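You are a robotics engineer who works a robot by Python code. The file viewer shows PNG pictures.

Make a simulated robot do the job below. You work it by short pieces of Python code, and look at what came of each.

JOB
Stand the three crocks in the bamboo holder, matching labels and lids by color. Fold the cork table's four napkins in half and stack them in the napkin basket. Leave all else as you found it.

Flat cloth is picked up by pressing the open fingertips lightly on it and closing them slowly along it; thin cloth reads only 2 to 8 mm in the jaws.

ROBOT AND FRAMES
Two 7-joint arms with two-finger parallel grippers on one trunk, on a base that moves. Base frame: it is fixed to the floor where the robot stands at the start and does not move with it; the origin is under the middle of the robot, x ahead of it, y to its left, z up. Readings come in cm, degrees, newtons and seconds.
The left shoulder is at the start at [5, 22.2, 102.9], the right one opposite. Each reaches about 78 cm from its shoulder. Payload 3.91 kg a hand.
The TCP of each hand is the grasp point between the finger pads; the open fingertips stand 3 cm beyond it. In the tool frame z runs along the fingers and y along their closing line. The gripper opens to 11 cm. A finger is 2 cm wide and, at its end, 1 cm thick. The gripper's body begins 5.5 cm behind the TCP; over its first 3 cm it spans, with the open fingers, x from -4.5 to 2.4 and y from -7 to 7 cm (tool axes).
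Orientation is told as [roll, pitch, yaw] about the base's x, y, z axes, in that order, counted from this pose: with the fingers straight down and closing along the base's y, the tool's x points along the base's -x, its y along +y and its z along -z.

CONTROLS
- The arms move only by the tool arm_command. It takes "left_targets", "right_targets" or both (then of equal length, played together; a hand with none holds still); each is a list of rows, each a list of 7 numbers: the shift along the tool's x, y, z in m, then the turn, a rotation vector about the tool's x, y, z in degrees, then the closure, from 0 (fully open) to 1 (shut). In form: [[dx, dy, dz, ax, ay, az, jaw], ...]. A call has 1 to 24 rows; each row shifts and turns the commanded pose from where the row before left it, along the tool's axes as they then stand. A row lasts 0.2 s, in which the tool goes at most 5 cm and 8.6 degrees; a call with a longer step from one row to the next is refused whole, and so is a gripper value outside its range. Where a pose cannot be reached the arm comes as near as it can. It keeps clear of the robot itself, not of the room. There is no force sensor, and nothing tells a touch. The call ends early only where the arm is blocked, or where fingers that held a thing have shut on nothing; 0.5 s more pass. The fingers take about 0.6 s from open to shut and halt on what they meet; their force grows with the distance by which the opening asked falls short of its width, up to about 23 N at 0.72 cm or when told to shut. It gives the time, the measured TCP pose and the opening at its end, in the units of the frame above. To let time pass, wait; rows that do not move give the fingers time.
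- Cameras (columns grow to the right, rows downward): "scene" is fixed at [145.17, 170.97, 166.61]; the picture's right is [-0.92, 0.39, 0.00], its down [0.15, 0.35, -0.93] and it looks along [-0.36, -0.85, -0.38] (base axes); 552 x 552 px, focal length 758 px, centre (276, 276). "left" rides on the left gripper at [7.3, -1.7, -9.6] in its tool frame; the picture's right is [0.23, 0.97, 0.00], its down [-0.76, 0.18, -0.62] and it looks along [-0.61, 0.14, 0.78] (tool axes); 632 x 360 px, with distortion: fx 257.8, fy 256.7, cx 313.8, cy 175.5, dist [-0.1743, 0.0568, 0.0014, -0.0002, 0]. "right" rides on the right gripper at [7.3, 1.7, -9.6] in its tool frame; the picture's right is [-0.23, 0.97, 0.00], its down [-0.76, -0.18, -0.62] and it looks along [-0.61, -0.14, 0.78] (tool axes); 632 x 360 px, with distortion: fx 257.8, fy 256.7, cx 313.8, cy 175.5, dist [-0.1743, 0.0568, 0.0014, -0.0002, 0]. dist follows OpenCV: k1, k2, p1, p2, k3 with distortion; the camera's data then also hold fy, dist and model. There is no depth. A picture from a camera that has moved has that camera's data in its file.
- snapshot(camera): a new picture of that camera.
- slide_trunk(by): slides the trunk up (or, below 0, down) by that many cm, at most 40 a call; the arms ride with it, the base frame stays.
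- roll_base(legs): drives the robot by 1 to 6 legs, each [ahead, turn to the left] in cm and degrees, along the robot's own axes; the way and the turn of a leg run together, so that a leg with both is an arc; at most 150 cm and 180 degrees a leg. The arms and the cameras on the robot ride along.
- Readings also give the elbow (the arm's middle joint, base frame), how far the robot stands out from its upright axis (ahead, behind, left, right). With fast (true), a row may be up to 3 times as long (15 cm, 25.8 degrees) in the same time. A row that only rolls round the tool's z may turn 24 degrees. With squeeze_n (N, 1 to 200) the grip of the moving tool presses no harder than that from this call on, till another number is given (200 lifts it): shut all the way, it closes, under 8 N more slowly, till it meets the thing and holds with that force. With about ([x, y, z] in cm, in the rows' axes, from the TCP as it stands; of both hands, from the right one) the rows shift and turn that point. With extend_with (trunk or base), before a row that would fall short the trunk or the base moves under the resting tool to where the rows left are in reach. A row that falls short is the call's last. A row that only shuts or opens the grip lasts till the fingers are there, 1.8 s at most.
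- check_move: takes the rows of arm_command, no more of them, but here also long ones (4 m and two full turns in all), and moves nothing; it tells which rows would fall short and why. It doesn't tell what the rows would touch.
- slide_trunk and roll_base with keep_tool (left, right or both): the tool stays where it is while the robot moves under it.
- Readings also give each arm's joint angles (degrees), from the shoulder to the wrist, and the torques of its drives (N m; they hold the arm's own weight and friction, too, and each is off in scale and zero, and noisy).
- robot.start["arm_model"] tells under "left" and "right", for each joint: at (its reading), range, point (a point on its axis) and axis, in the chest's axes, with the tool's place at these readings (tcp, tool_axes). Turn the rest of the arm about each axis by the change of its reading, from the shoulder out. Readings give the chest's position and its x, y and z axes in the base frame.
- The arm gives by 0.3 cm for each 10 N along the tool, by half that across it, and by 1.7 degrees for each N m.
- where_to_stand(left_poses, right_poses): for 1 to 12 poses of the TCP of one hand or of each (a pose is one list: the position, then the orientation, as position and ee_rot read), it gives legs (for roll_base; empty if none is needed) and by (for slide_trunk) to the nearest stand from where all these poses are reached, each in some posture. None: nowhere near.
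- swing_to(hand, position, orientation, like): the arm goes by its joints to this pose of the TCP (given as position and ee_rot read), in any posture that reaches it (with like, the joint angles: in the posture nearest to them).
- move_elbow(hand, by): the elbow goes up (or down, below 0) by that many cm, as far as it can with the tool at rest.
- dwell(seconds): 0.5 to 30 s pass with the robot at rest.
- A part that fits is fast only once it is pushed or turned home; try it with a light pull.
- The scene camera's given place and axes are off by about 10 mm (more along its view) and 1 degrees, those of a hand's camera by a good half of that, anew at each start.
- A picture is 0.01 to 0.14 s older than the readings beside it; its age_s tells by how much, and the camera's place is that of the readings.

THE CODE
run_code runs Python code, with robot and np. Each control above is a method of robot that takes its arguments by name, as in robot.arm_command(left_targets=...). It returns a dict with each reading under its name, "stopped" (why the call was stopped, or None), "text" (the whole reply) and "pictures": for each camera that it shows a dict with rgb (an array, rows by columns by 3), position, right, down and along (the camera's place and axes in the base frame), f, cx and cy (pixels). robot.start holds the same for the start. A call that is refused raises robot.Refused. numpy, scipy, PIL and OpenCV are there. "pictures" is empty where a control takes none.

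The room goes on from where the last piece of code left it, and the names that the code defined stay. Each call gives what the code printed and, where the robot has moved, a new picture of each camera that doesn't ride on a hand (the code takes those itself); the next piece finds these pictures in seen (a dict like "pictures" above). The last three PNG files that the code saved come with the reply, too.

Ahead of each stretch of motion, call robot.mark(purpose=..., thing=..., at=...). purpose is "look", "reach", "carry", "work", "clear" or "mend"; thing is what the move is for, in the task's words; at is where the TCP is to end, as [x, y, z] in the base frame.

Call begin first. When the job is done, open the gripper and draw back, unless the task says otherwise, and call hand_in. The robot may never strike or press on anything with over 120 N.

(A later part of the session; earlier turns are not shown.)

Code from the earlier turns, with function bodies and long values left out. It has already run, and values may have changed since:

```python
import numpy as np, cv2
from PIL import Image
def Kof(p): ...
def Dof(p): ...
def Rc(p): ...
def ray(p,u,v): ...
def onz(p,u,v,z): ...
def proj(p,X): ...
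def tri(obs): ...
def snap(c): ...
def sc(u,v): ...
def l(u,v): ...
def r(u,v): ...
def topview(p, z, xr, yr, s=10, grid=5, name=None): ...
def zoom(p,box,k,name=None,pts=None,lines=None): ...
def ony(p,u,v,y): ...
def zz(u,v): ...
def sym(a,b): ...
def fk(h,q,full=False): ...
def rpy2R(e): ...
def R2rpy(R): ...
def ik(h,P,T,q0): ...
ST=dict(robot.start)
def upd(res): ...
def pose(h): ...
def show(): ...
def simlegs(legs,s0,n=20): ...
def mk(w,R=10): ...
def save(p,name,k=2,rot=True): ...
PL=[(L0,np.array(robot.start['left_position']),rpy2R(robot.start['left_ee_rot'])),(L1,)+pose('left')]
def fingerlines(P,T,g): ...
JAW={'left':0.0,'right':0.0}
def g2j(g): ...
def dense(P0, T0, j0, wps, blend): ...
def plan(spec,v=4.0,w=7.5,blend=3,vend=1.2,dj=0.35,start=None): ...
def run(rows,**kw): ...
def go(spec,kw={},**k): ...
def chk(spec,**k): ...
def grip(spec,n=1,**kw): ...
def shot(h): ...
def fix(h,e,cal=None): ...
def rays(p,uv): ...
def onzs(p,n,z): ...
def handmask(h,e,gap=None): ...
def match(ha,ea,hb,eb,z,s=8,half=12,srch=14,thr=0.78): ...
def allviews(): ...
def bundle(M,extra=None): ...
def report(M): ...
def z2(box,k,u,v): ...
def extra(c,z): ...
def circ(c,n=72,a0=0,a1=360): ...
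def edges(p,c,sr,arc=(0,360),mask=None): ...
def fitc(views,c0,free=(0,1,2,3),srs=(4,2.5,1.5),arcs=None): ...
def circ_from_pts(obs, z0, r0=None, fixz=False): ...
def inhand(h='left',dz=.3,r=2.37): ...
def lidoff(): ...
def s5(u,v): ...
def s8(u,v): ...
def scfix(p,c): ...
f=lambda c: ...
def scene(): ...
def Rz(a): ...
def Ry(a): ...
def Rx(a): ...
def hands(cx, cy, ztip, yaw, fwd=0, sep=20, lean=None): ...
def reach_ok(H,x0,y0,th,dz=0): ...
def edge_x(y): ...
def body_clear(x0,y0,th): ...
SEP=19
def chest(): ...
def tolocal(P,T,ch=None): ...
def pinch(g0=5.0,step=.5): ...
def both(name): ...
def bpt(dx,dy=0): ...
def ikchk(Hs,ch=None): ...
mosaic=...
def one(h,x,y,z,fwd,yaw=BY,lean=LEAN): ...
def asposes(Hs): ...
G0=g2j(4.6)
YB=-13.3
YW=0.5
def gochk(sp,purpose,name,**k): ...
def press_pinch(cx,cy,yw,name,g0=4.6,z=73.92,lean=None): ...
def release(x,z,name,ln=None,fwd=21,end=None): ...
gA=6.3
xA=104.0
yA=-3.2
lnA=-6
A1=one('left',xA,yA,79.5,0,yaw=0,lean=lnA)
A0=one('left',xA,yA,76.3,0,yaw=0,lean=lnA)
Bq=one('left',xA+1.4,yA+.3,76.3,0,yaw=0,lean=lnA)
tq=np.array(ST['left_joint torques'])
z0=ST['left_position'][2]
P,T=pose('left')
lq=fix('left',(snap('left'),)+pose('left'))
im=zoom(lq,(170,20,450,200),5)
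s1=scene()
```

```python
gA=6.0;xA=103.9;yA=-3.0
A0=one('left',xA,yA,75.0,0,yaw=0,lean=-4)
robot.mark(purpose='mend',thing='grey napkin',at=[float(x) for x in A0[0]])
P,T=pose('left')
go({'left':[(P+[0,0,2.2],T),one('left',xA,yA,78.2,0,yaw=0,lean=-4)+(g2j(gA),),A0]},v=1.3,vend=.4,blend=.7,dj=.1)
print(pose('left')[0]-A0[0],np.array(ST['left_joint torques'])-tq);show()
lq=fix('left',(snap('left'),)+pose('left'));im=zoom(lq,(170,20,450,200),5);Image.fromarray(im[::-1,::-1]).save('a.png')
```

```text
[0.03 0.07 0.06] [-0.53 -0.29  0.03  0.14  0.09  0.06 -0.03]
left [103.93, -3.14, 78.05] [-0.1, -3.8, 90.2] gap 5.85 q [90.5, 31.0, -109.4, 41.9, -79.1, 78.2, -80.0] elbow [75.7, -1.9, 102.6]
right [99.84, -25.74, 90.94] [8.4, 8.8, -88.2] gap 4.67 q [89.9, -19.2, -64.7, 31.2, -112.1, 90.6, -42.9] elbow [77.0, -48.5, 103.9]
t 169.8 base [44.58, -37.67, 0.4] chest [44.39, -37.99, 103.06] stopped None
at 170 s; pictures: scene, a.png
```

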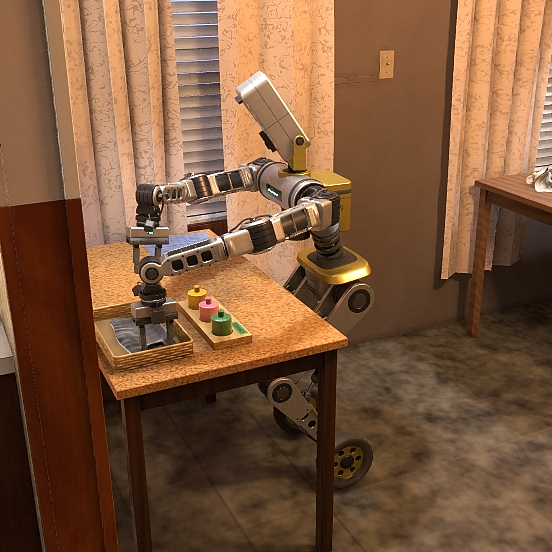

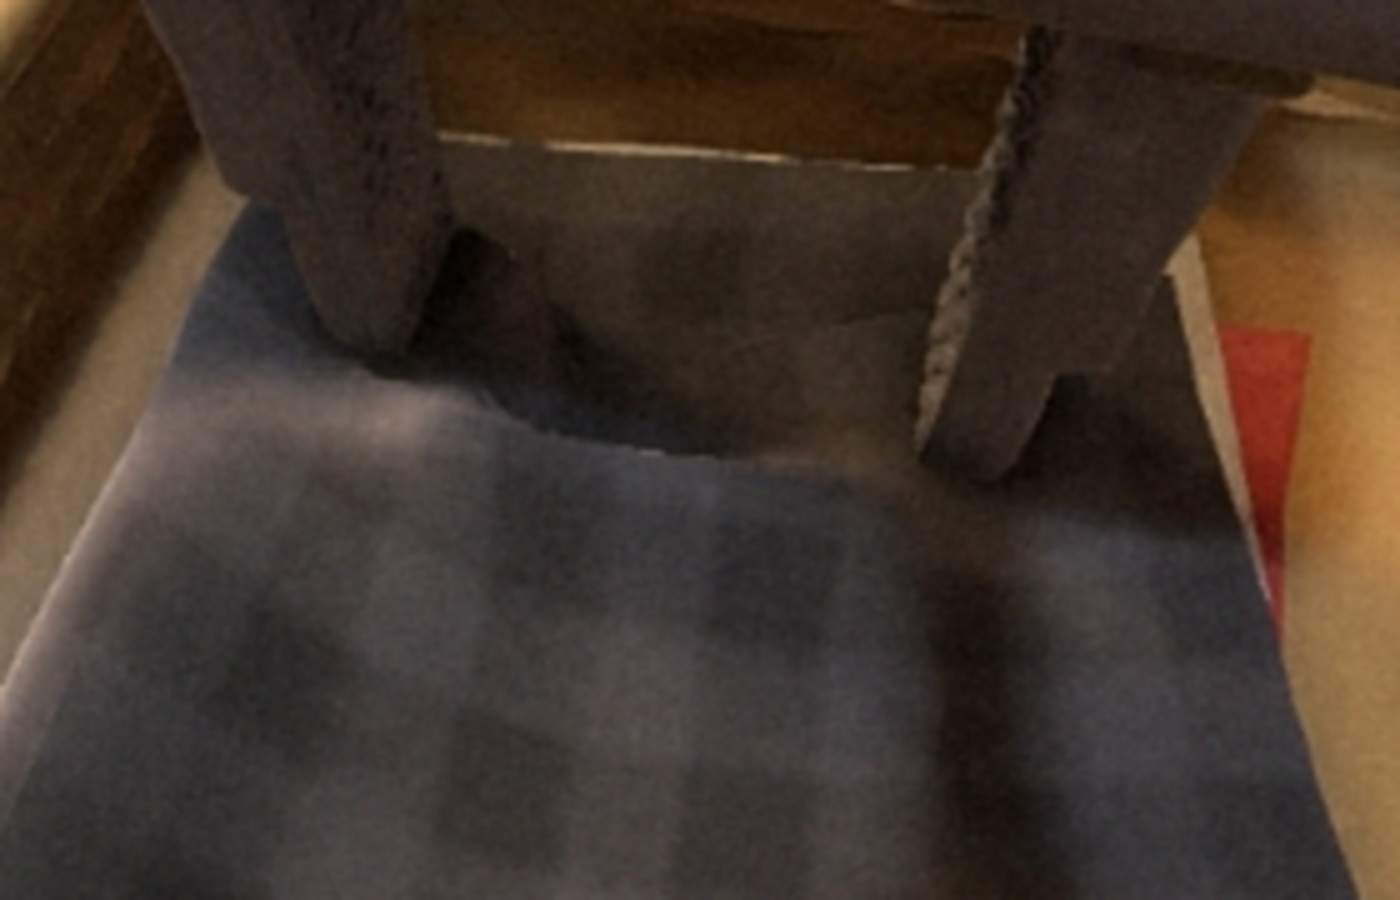

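```python
P,T=pose('left')
robot.mark(purpose='mend',thing='grey napkin',at=[float(x) for x in P+[1.3,.6,-.3]])
go({'left':[(P+[0,0,-.3],T),(P+[1.3,.6,-.3],T,g2j(8.5))]},dj=.06,v=.5,vend=.5,blend=0);show();print(np.array(ST['left_joint torques'])-tq)
lq=fix('left',(snap('left'),)+pose('left'));im=zoom(lq,(170,20,450,200),5);Image.fromarray(im[::-1,::-1]).save('a.png');s1=scene();zoom(s1,(85,290,195,375),11,'c.png');
```

```text
left [105.22, -2.65, 77.93] [-0.2, -3.5, 90.1] gap 8.51 q [88.5, 26.2, -108.3, 30.9, -77.8, 79.3, -86.2] elbow [76.7, -4.1, 101.7]
right [99.82, -25.76, 90.95] [8.4, 8.8, -88.2] gap 4.67 q [89.9, -19.2, -64.7, 31.2, -112.1, 90.6, -42.9] elbow [77.0, -48.5, 103.9]
t 171.2 base [44.58, -37.67, 0.4] chest [44.36, -38.01, 103.06] stopped None
[-1.39  0.11 -1.24 -0.3  -0.02 -0.21 -0.06]
at 171 s; pictures: scene, a.png, c.png
```

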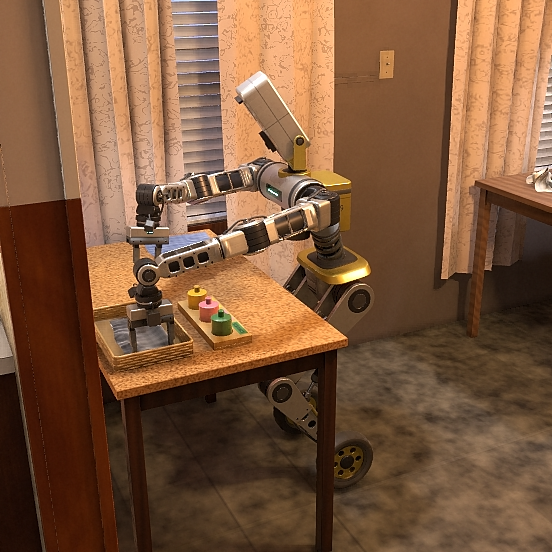

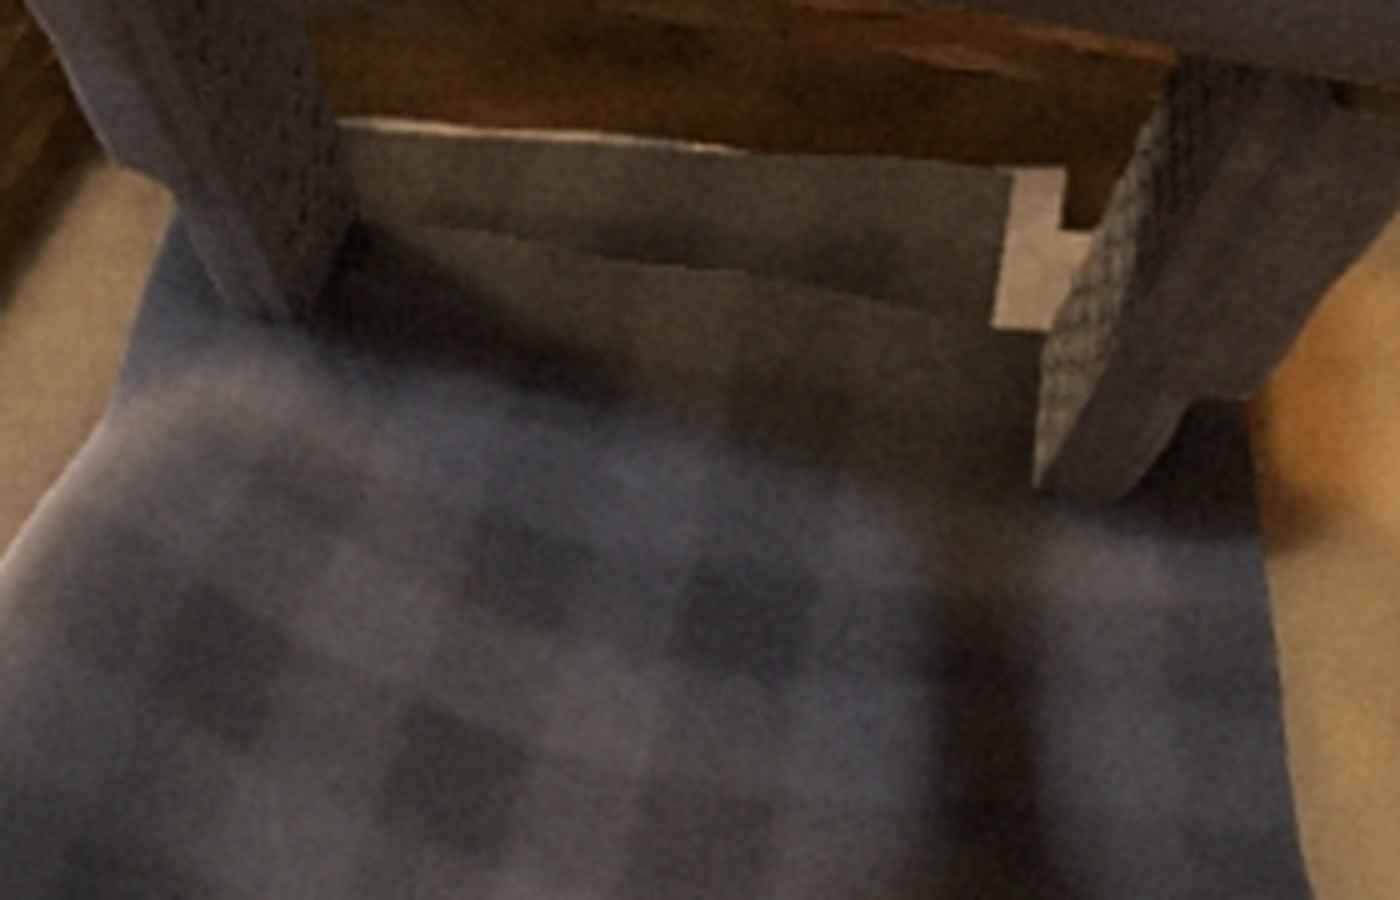

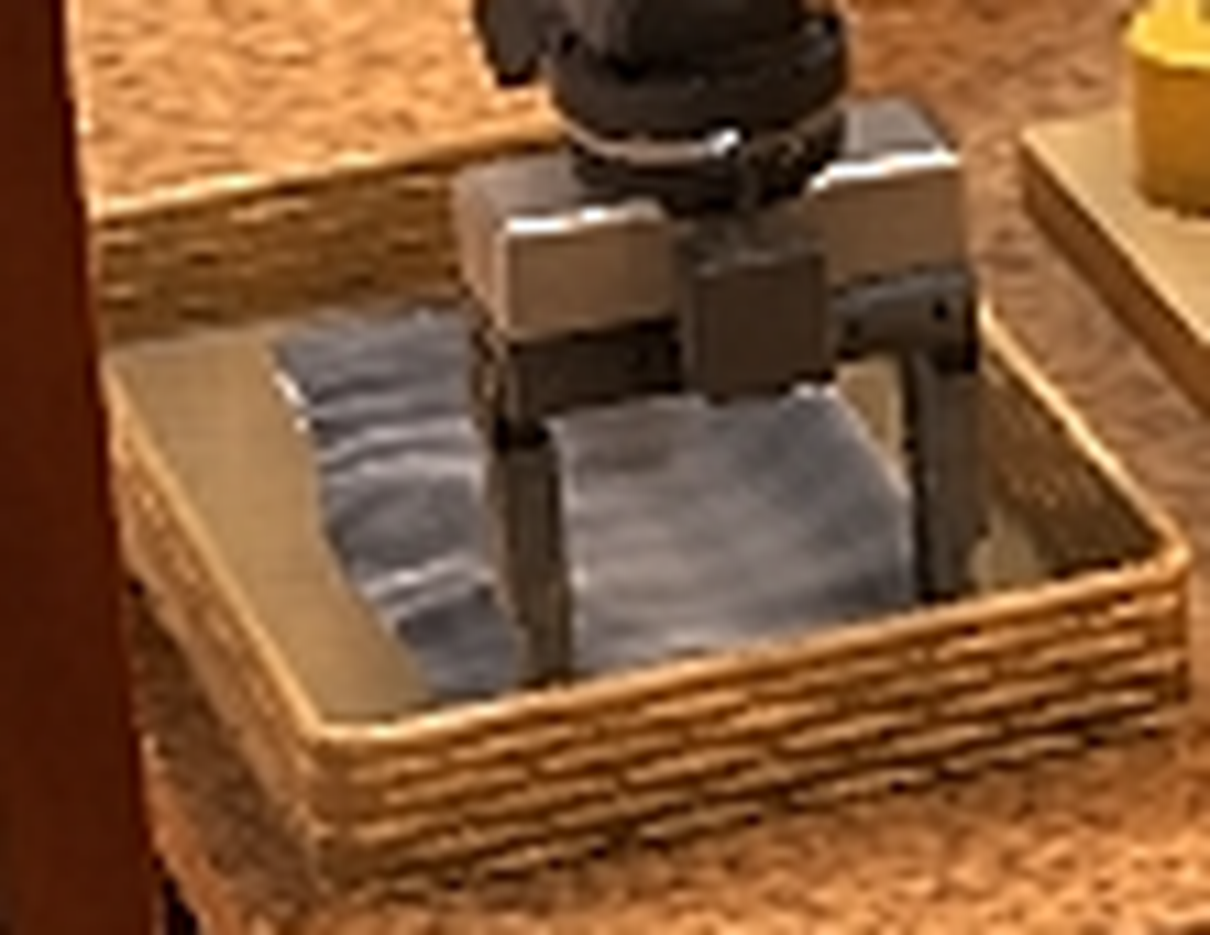

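```python
U2=hands(100.3,YB-2,88,YW,8,SEP+1);P,T=pose('left')
robot.mark(purpose='clear',thing='grey napkin',at=[float(x) for x in U2['left'][0]])
go({'left':[(P+[0,0,4],T),U2['left']+(G0,)]},v=2.5,vend=1);show()
shot('left');lq=fix('left',PL[-1]);im=zoom(lq,(190,0,380,160),6);Image.fromarray(im[::-1,::-1]).save('a.png');s1=scene();zoom(s1,(85,290,195,375),11,'c.png');mosaic(75.6,'b.png')
```

```text
left [99.81, -4.85, 90.73] [-7.8, 8.4, 89.3] gap 4.64 q [107.0, 48.9, -106.3, 69.9, -73.0, 80.7, -71.4] elbow [69.4, 5.5, 108.6]
right [99.84, -25.73, 90.94] [8.4, 8.8, -88.2] gap 4.67 q [90.1, -19.3, -64.7, 31.1, -112.0, 90.7, -43.0] elbow [76.9, -48.5, 103.8]
t 173.2 base [44.58, -37.67, 0.4] chest [44.39, -37.98, 102.94] stopped None
at 173 s; pictures: scene, a.png, c.png, b.png
```

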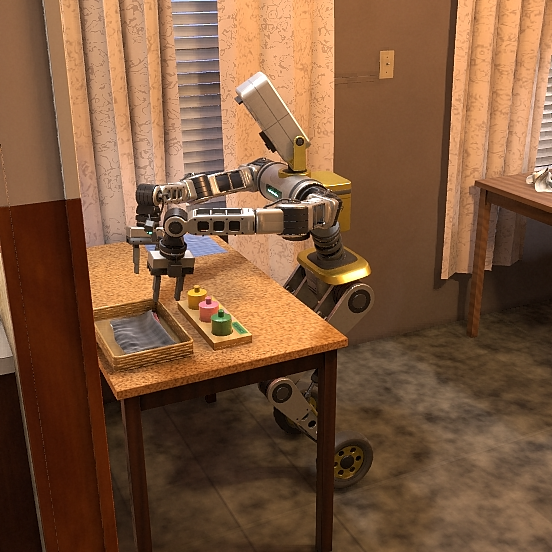

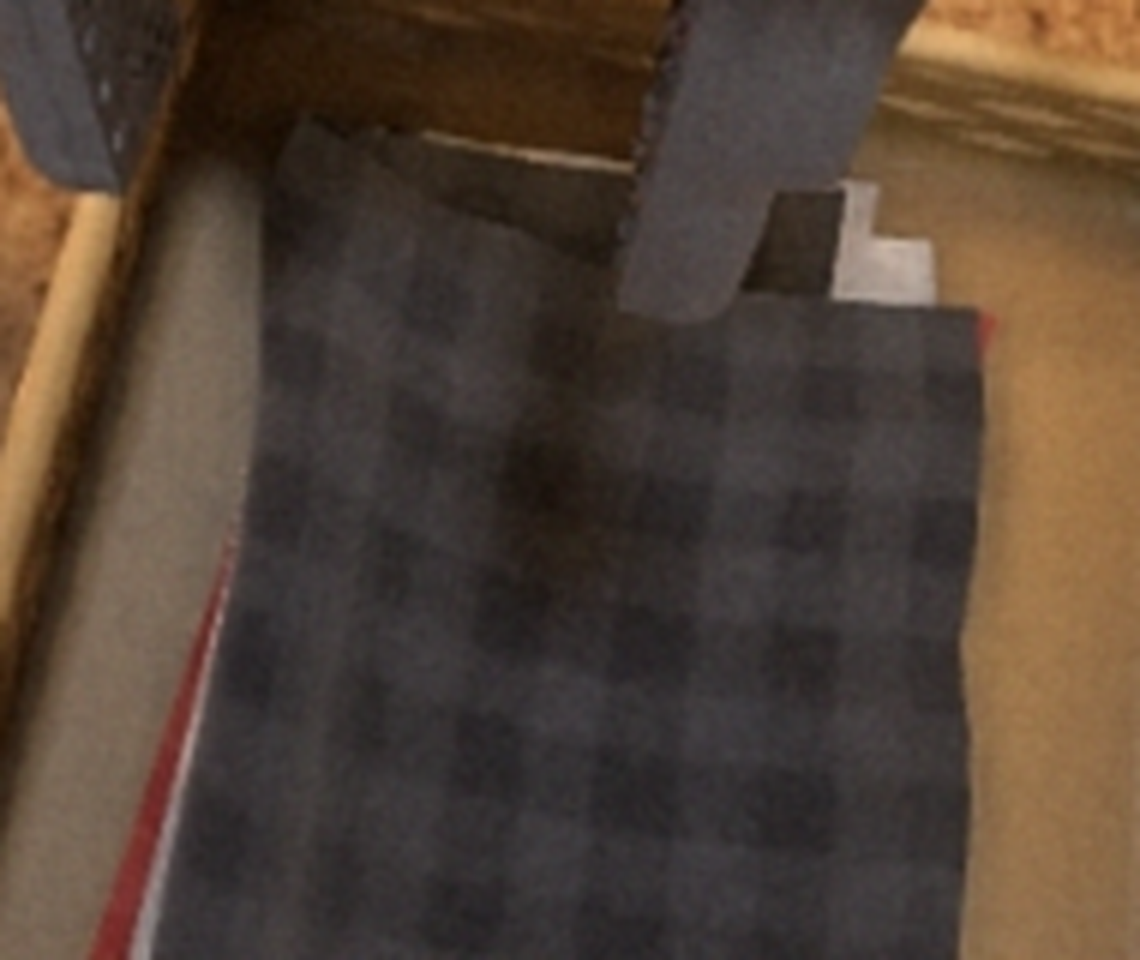

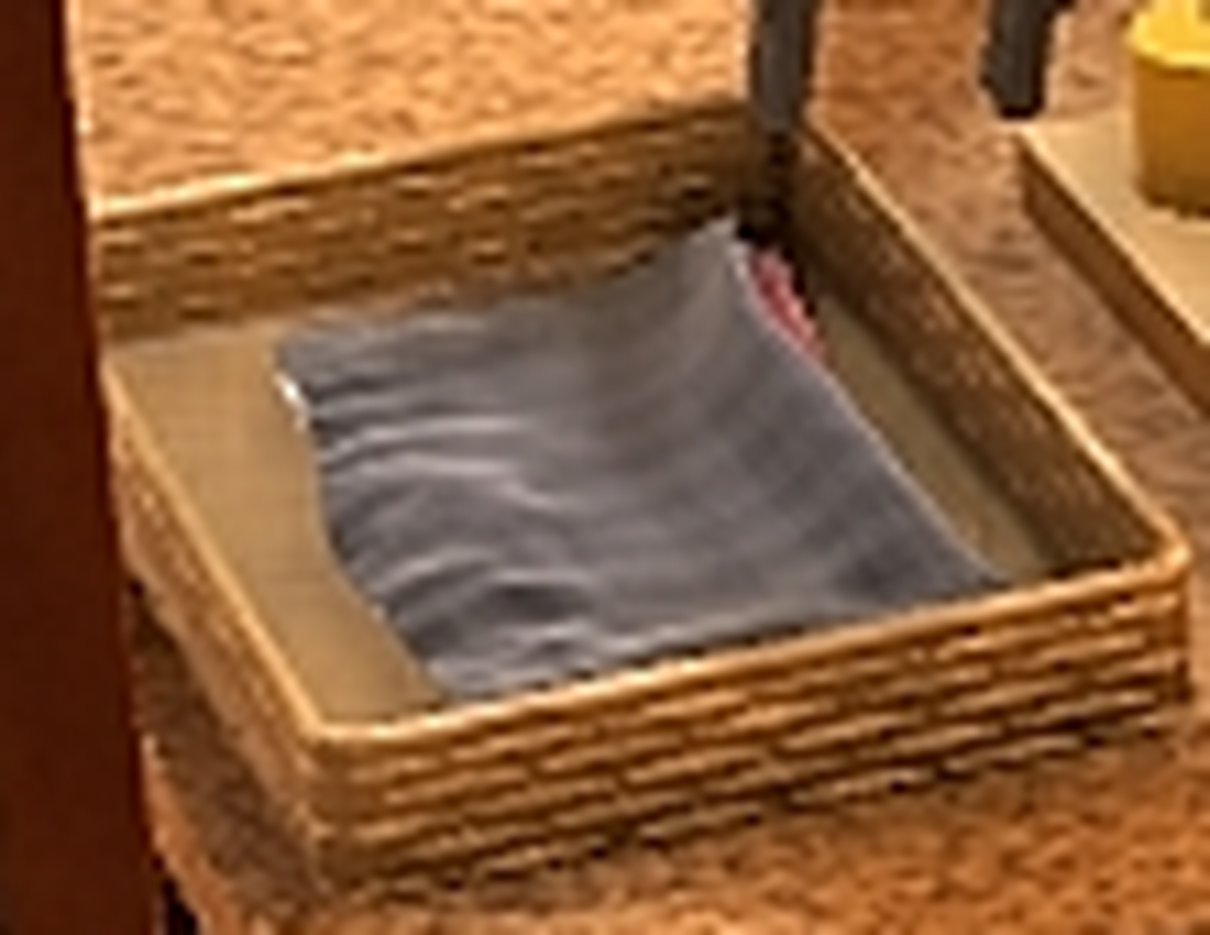

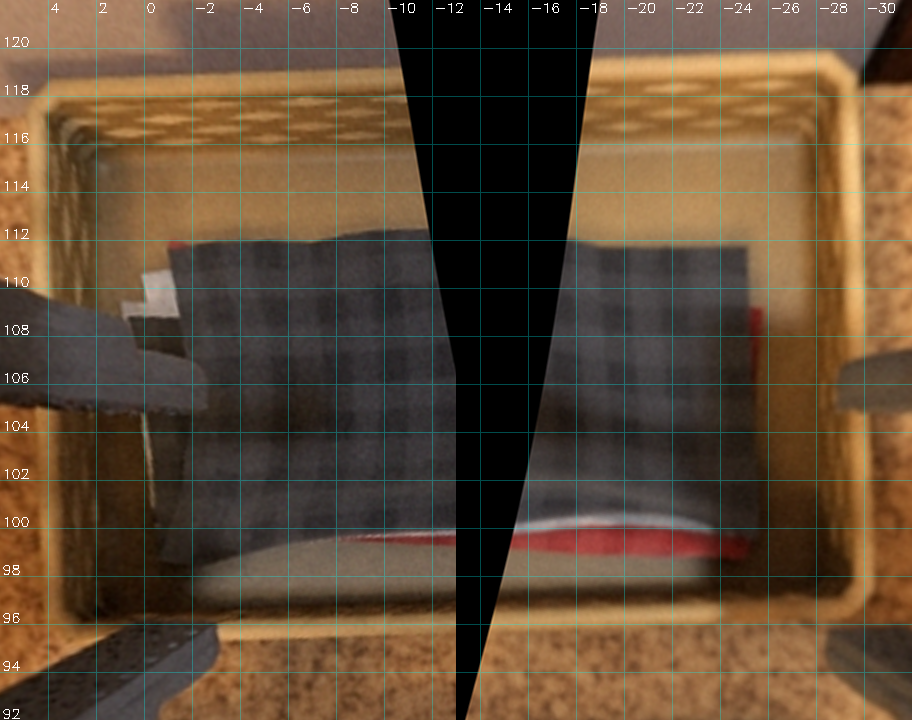

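```python
def span(near,far,z,fwd=0,lean=0):
    near=np.array(near,float);far=np.array(far,float);d=far-near;m=(near+far)/2
    return one('left',m[0],m[1],z,fwd,yaw=np.degrees(np.arctan2(d[1],d[0])),lean=lean)+(g2j(np.linalg.norm(d)-.85),)
S_a=span((101.9,-3.0),(107.5,0.0),79,0);S_b=span((101.9,-3.0),(107.5,0.0),74.75,0);S_c=span((99.9,-2.5),(107.7,0.0),74.75,0)
print(ik('left',*tolocal(*S_b[:2]),ST['left_joint angles']))
if gochk({'left':[S_a,S_b]},'mend','grey napkin',v=2.2,vend=.4,blend=1):
    print(pose('left')[0]-S_b[0],np.array(ST['left_joint torques'])-tq);show()
    lq=fix('left',(snap('left'),)+pose('left'));im=zoom(lq,(170,20,450,200),5);Image.fromarray(im[::-1,::-1]).save('a.png')
```

```text
(array([  88.75,   28.2 , -109.57,   30.41,  -72.97,   78.99,  -61.37]), np.float64(0.002208409903276014))
9 every row is in reach
[ 0.06 -0.04  0.17] [-1.66 -0.51 -0.95 -0.02  0.19 -0.14 -0.05]
left [104.76, -1.54, 77.92] [0.0, 0.4, 118.1] gap 5.55 q [88.8, 28.2, -109.3, 30.3, -72.9, 79.0, -61.7] elbow [76.3, -3.2, 101.7]
right [99.82, -25.74, 90.96] [8.4, 8.8, -88.2] gap 4.67 q [90.1, -19.3, -64.7, 31.1, -112.0, 90.7, -43.0] elbow [76.9, -48.5, 103.8]
t 175.5 base [44.58, -37.67, 0.4] chest [44.37, -38.0, 102.95] stopped None
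at 175 s; pictures: scene, a.png
```

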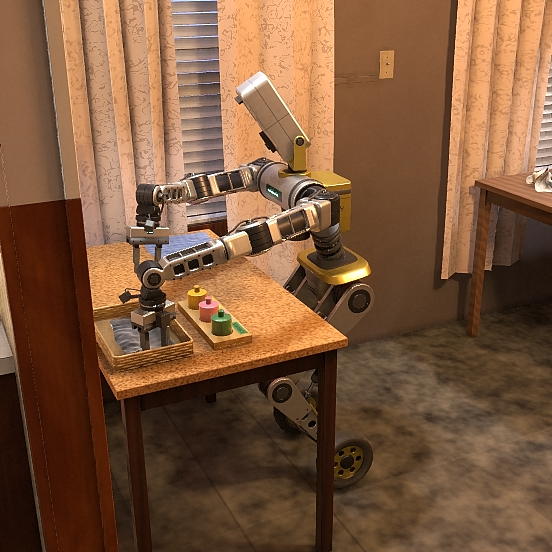

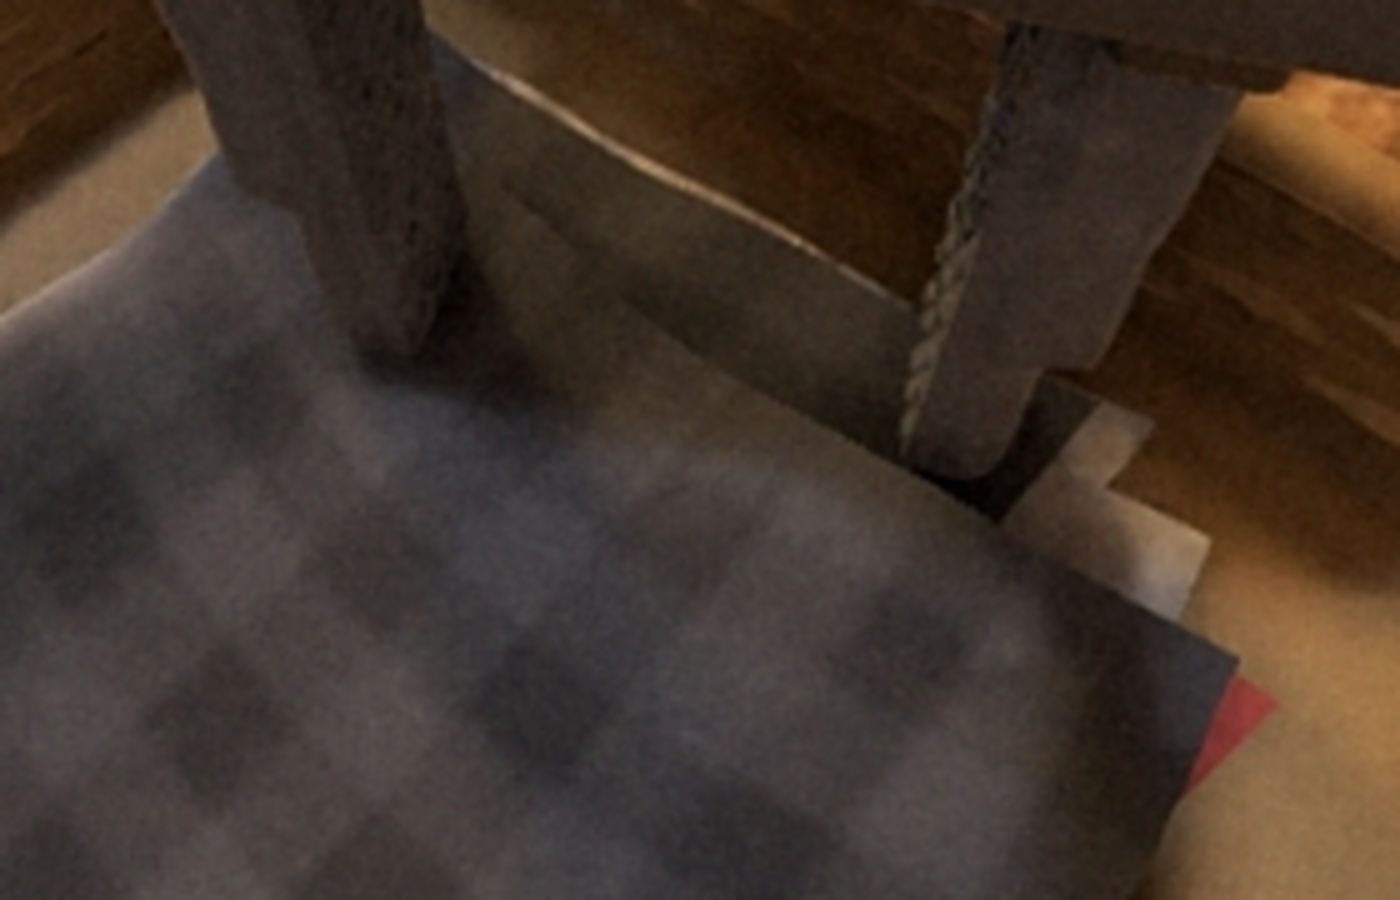

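```python
robot.mark(purpose='mend',thing='grey napkin',at=[float(x) for x in S_c[0]])
go({'left':[S_c]},dj=.045,v=.5,vend=.5,start={'left':S_b[:2]});print(pose('left')[0]-S_c[0],ST['left_finger_gap'])
lq=fix('left',(snap('left'),)+pose('left'));im=zoom(lq,(170,20,450,200),5);Image.fromarray(im[::-1,::-1]).save('a.png');s1=scene();zoom(s1,(85,290,195,375),11,'c.png');
```

```text
[ 0.11 -0.1   0.15] 7.3
at 177 s; pictures: scene, a.png, c.png
```

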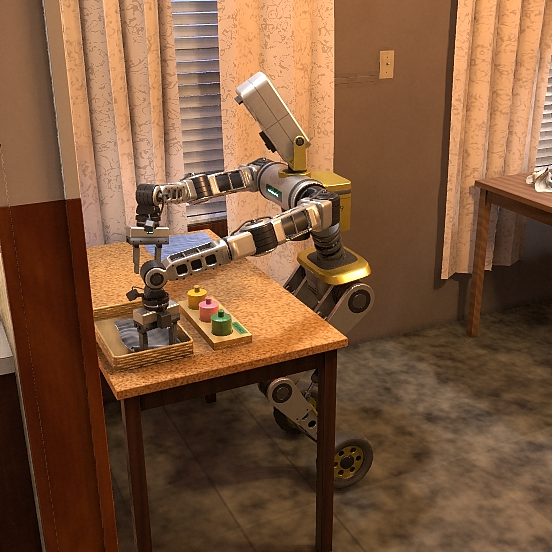

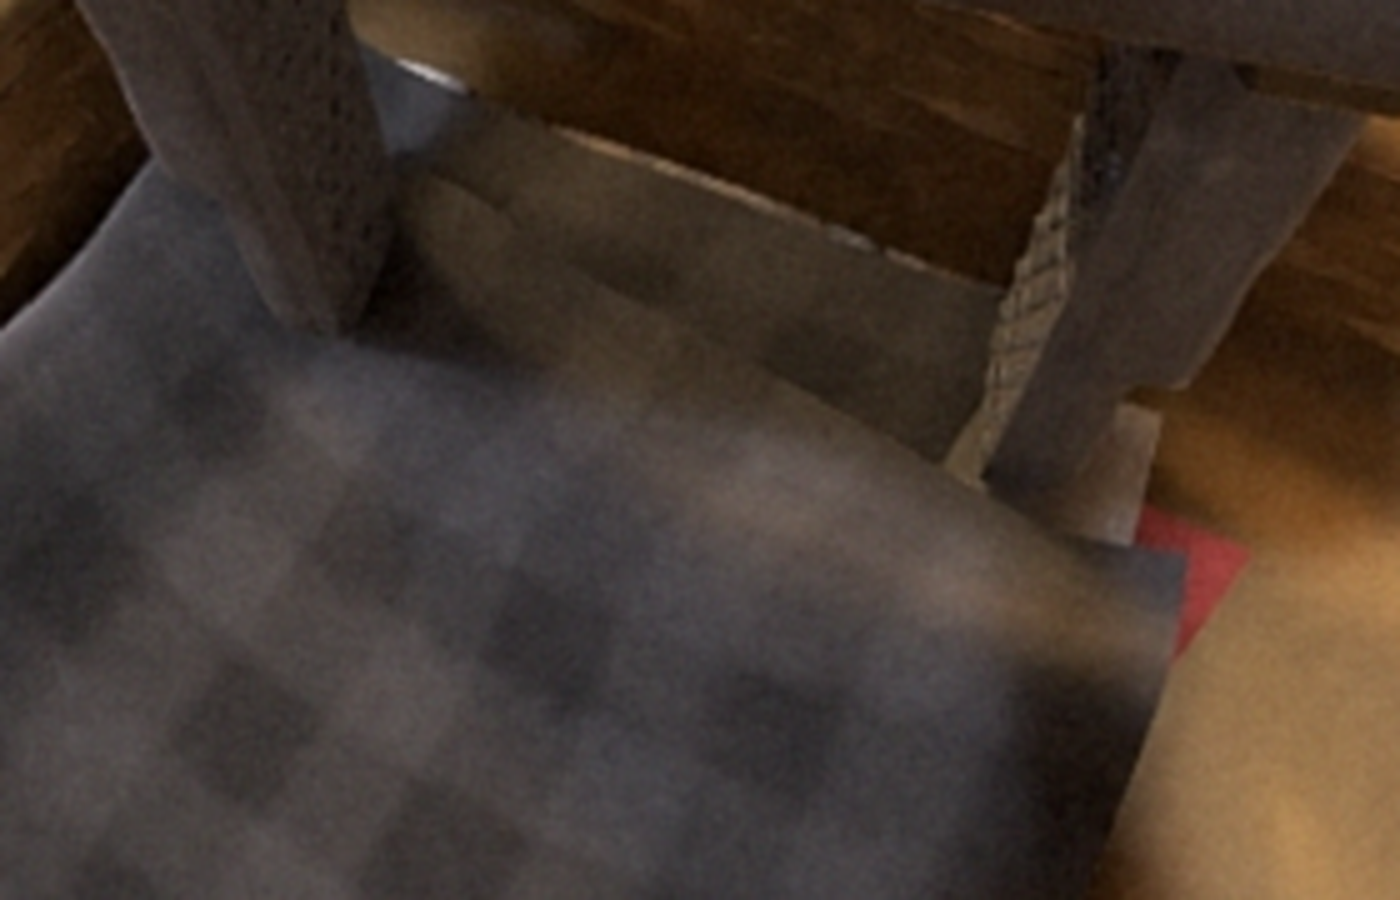

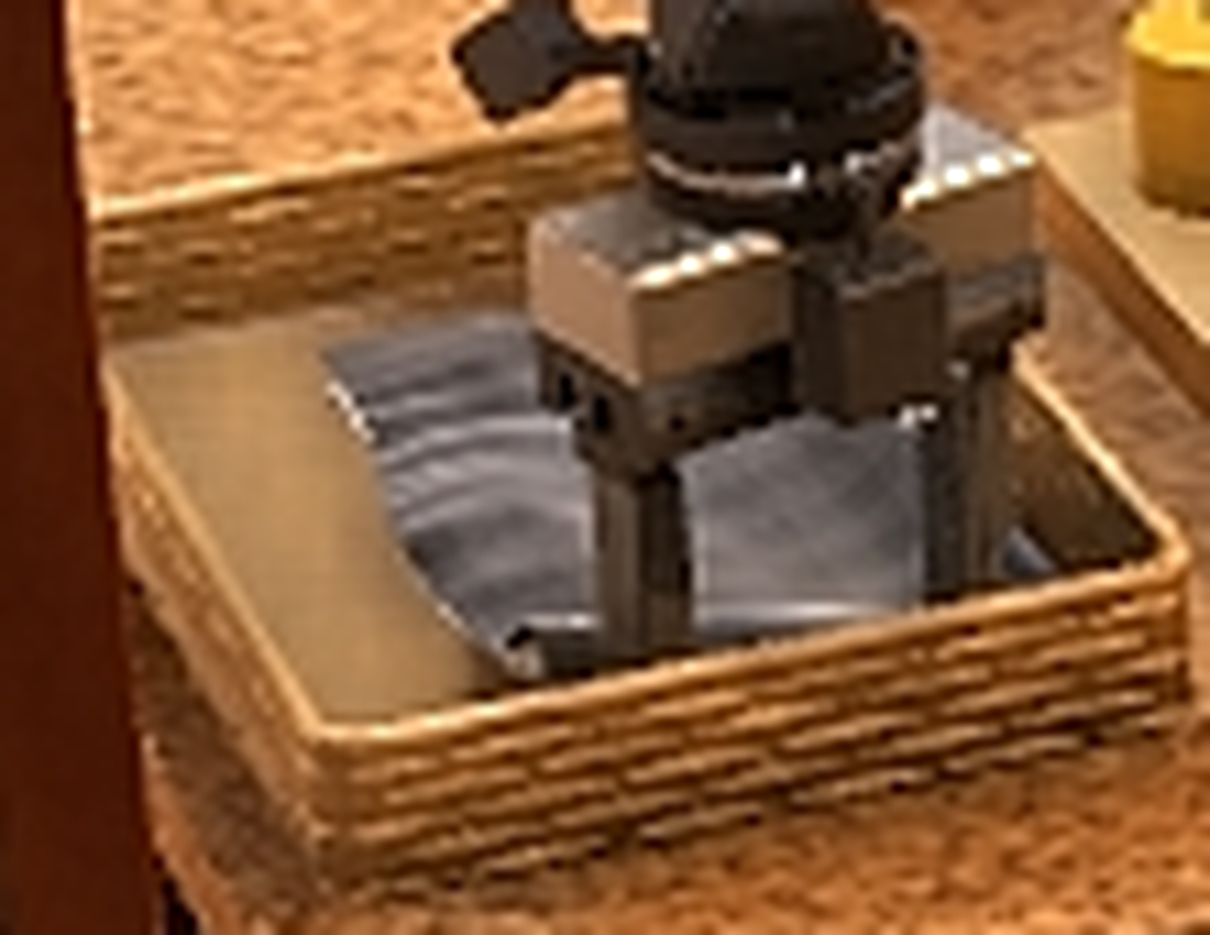

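```python
P,T=pose('left')
robot.mark(purpose='clear',thing='grey napkin',at=[float(x) for x in U2['left'][0]])
go({'left':[(P+[0,0,4],T),U2['left']+(G0,)]},v=2.5,vend=1);show()
shot('left');lq=fix('left',PL[-1]);im=zoom(lq,(190,0,380,160),6);Image.fromarray(im[::-1,::-1]).save('a.png');s1=scene();zoom(s1,(85,290,195,375),11,'c.png');mosaic(75.6,'b.png')
```

```text
left [99.76, -4.77, 90.81] [-8.2, 8.7, 89.2] gap 4.6 q [106.8, 49.4, -105.7, 70.3, -73.2, 80.6, -71.4] elbow [69.3, 5.7, 108.5]
right [99.84, -25.74, 90.94] [8.4, 8.8, -88.2] gap 4.67 q [90.1, -19.3, -64.7, 31.1, -112.0, 90.7, -43.0] elbow [76.9, -48.5, 103.8]
t 178.8 base [44.58, -37.67, 0.4] chest [44.39, -37.98, 102.95] stopped None
at 179 s; pictures: scene, a.png, c.png, b.png
```

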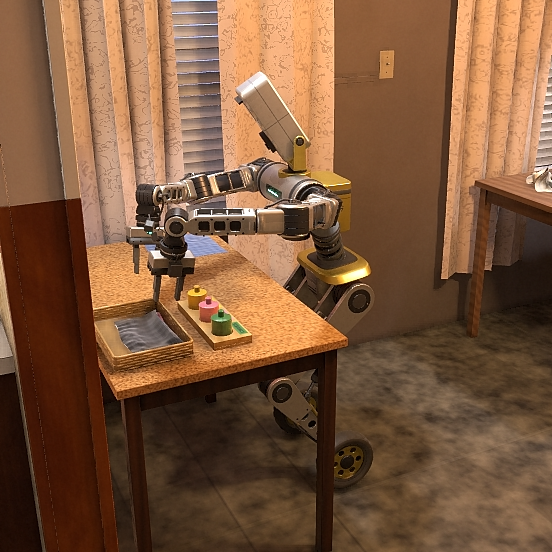

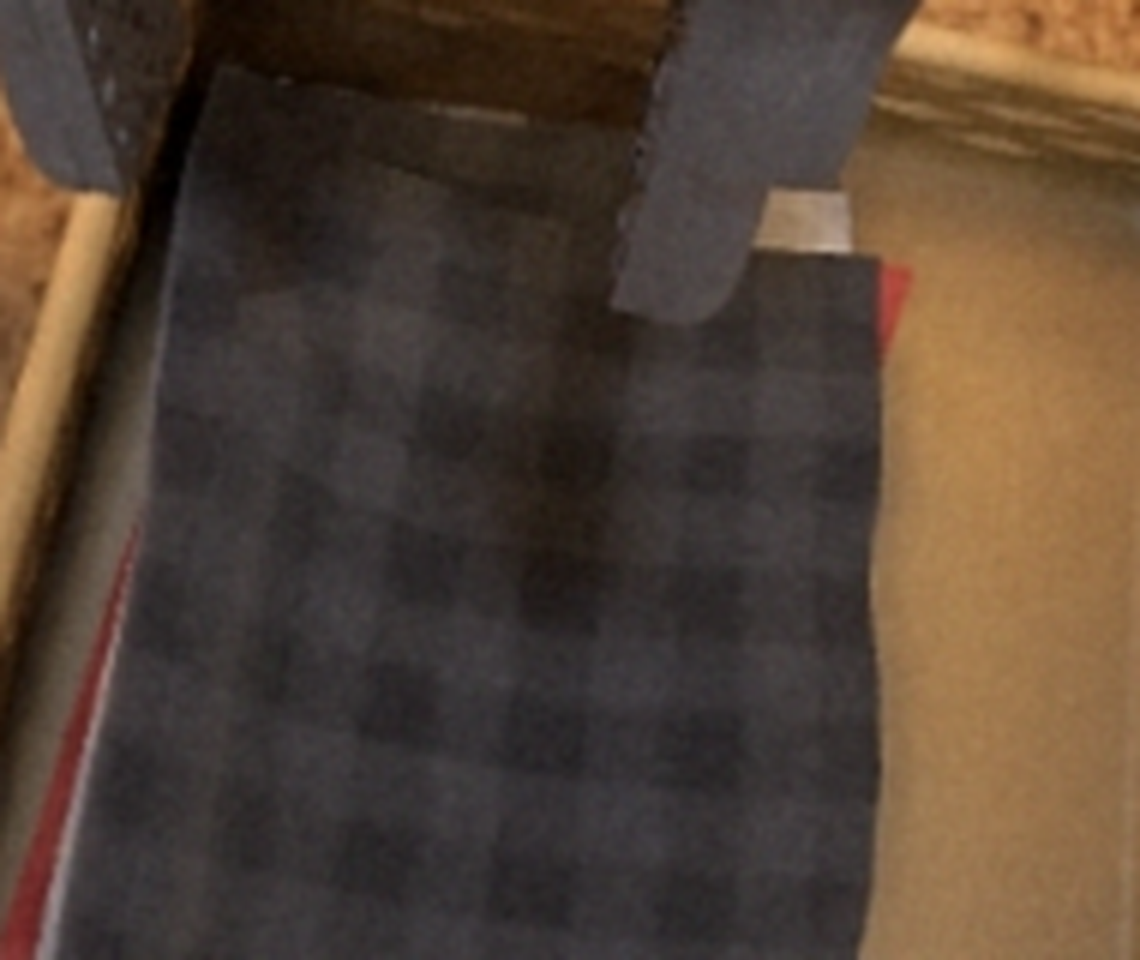

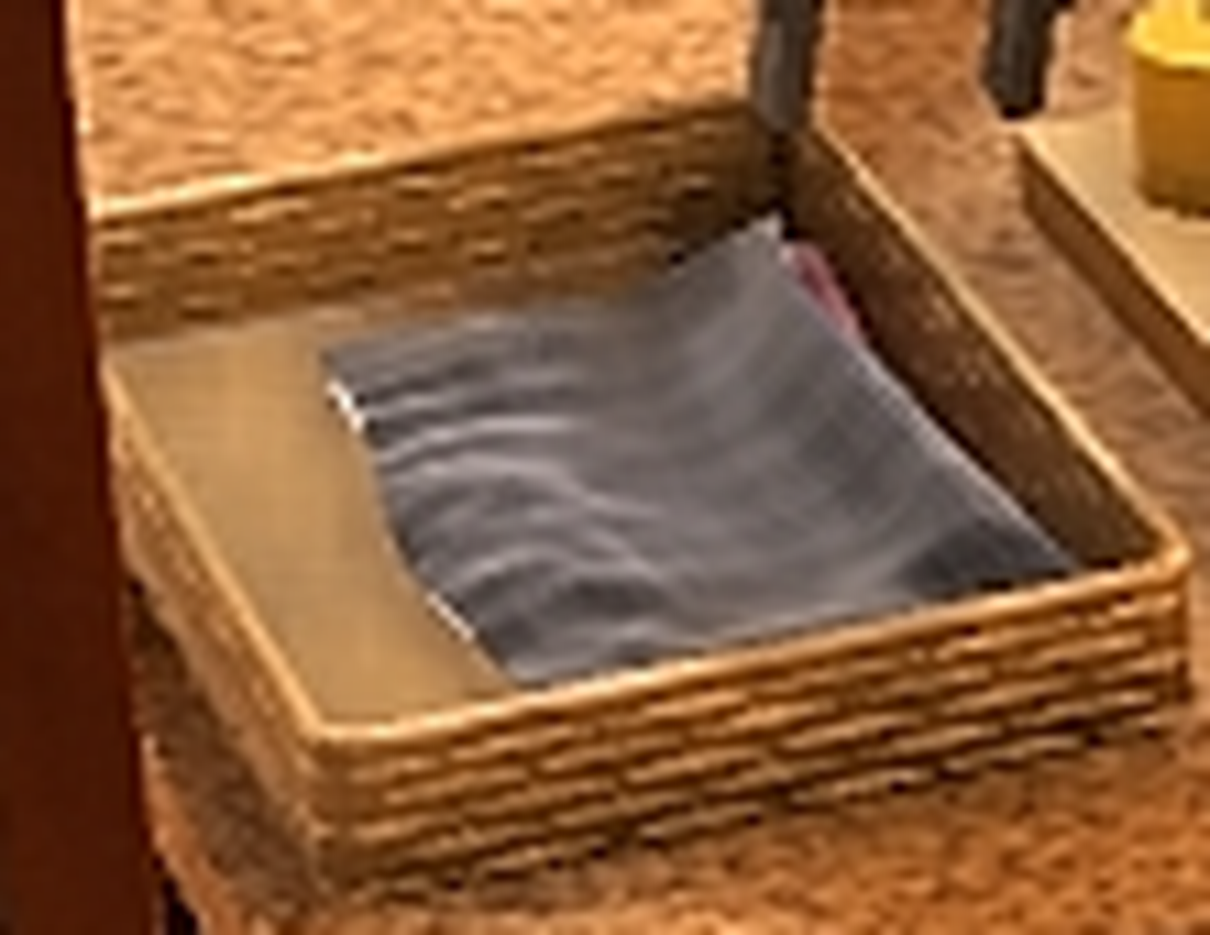

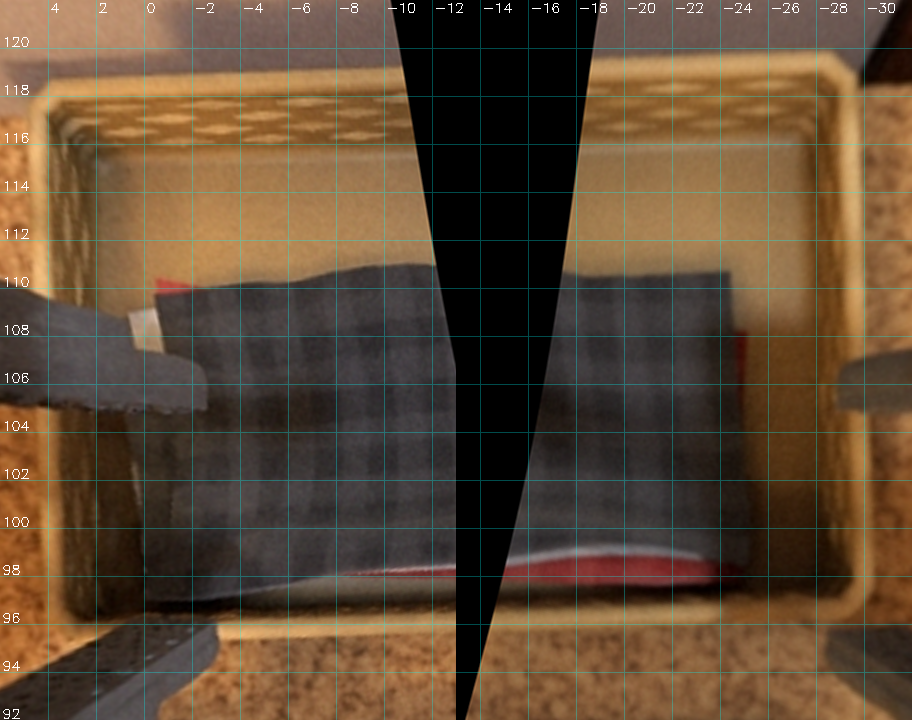

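```python
T_a=span((100.3,-5.0),(105.6,0.2),79.5,-3.5,1);T_b=span((100.3,-5.0),(105.6,0.2),74.72,-3.5,1);T_c=span((100.3,-5.0),(107.9,0.0),74.72,-3.0,1)
for t_ in(T_b,T_c): print(ik('left',*tolocal(*t_[:2]),ST['left_joint angles']),11*(1-t_[2]))
if gochk({'left':[T_a,T_b]},'mend','grey napkin',v=2.2,vend=.4,blend=1):
    print(pose('left')[0]-T_b[0],np.array(ST['left_joint torques'])-tq);show()
    lq=fix('left',(snap('left'),)+pose('left'));im=zoom(lq,(170,20,450,200),5);Image.fromarray(im[::-1,::-1]).save('a.png');topview(lq,75,(94,114),(-14,6),s=40,grid=2,name='b.png')
```

```text
(array([  89.94,   32.46, -109.89,   38.31,  -70.82,   79.37,  -42.33]), np.float64(0.001044057649941832)) 6.574957912338627
(array([  88.13,   27.52, -108.27,   28.95,  -71.38,   81.38,  -57.16]), np.float64(0.002423064767294771)) 8.247252332435334
11 every row is in reach
[ 0.02 -0.04  0.32] [-3.02 -0.47 -1.04  0.9   0.3  -0.25 -0.02]
left [103.06, -2.27, 78.03] [3.1, 1.2, 134.4] gap 6.54 q [90.2, 32.9, -109.4, 39.1, -71.5, 79.3, -41.9] elbow [75.2, -1.0, 102.4]
right [99.88, -25.75, 90.92] [8.4, 8.8, -88.2] gap 4.67 q [90.2, -19.5, -64.7, 30.4, -112.0, 90.5, -43.3] elbow [76.9, -48.4, 103.9]
t 181.5 base [44.58, -37.67, 0.4] chest [44.33, -38.01, 102.96] stopped None
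at 181 s; pictures: scene, a.png, b.png
```

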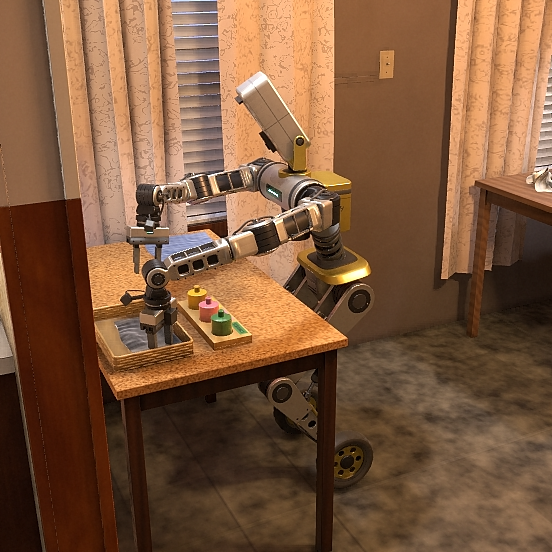

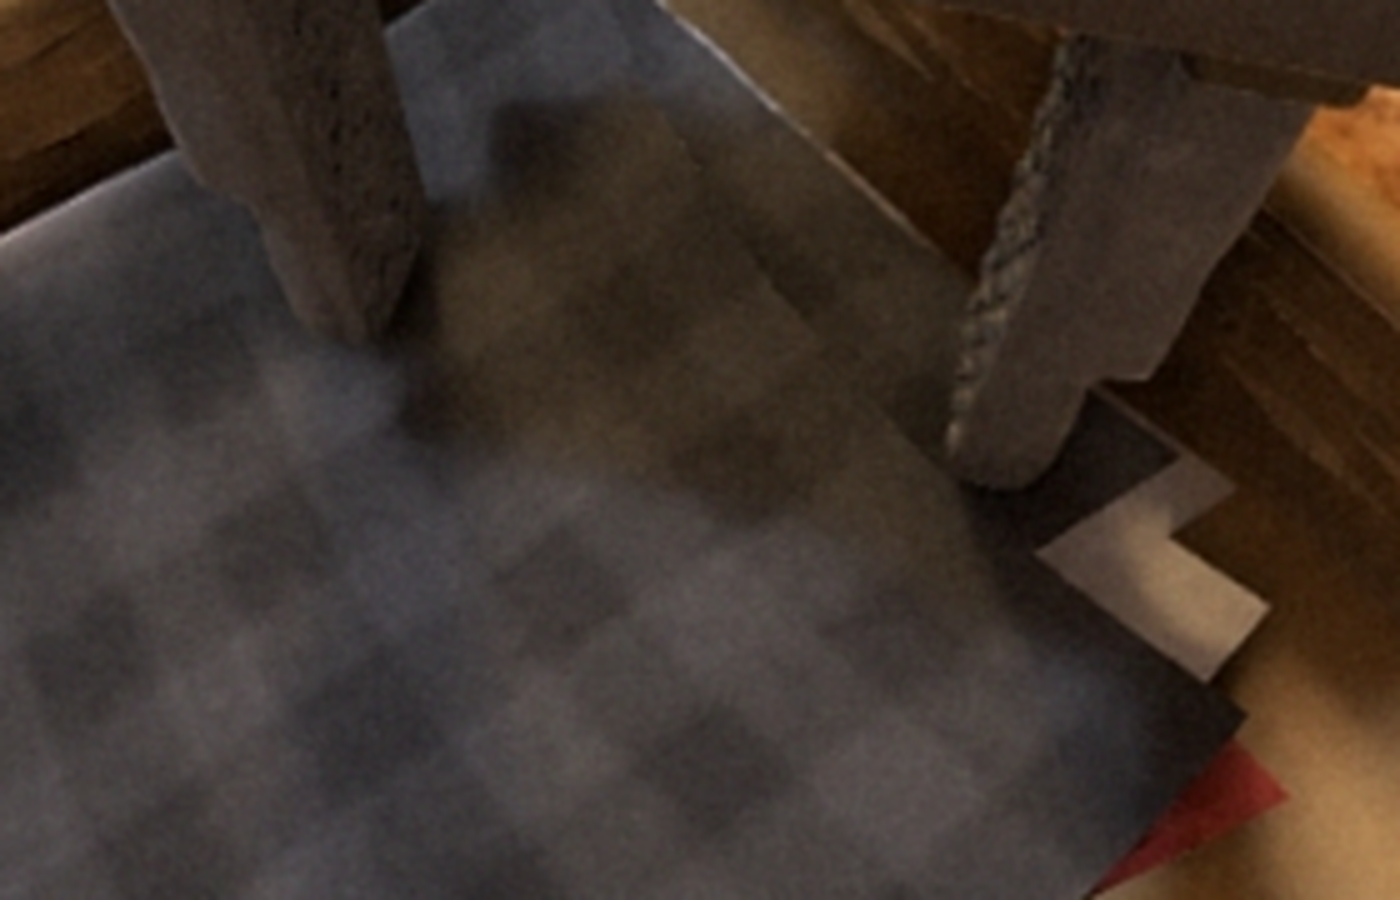

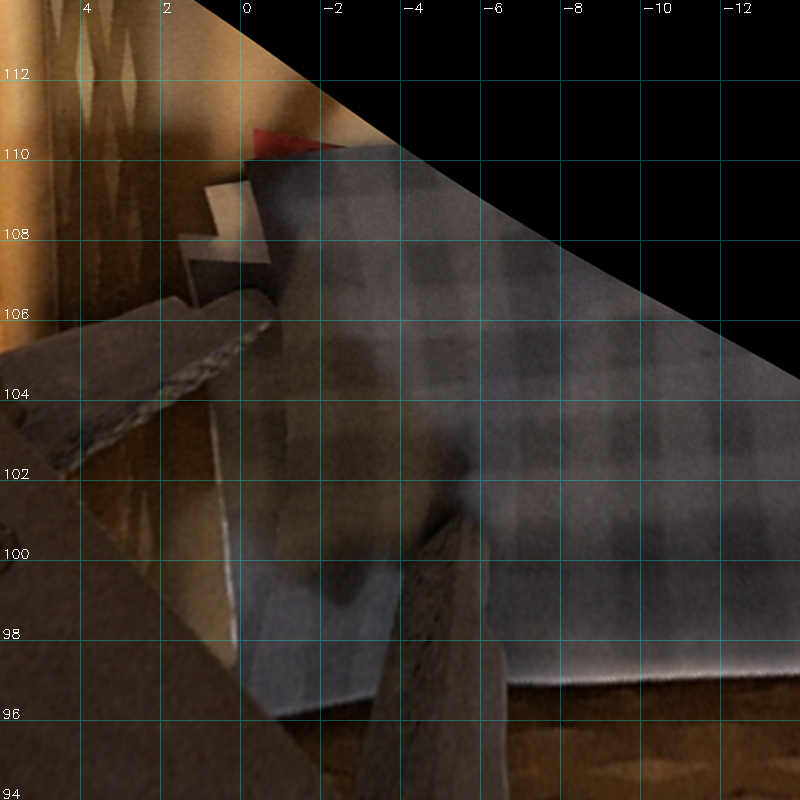

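```python
T_c=span((100.3,-5.0),(107.7,0.0),74.72,-3.1,1)
robot.mark(purpose='mend',thing='grey napkin',at=[float(x) for x in T_c[0]])
go({'left':[T_c]},dj=.045,v=.5,vend=.5,start={'left':T_b[:2]});print(pose('left')[0]-T_c[0],ST['left_finger_gap'])
lq=fix('left',(snap('left'),)+pose('left'));im=zoom(lq,(170,20,450,200),5);Image.fromarray(im[::-1,::-1]).save('a.png');topview(lq,75,(94,114),(-14,6),s=40,grid=2,name='b.png');s1=scene();zoom(s1,(85,290,195,375),11,'c.png');
```

```text
[0.03 0.03 0.29] 8.06
at 183 s; pictures: scene, a.png, b.png, c.png
```

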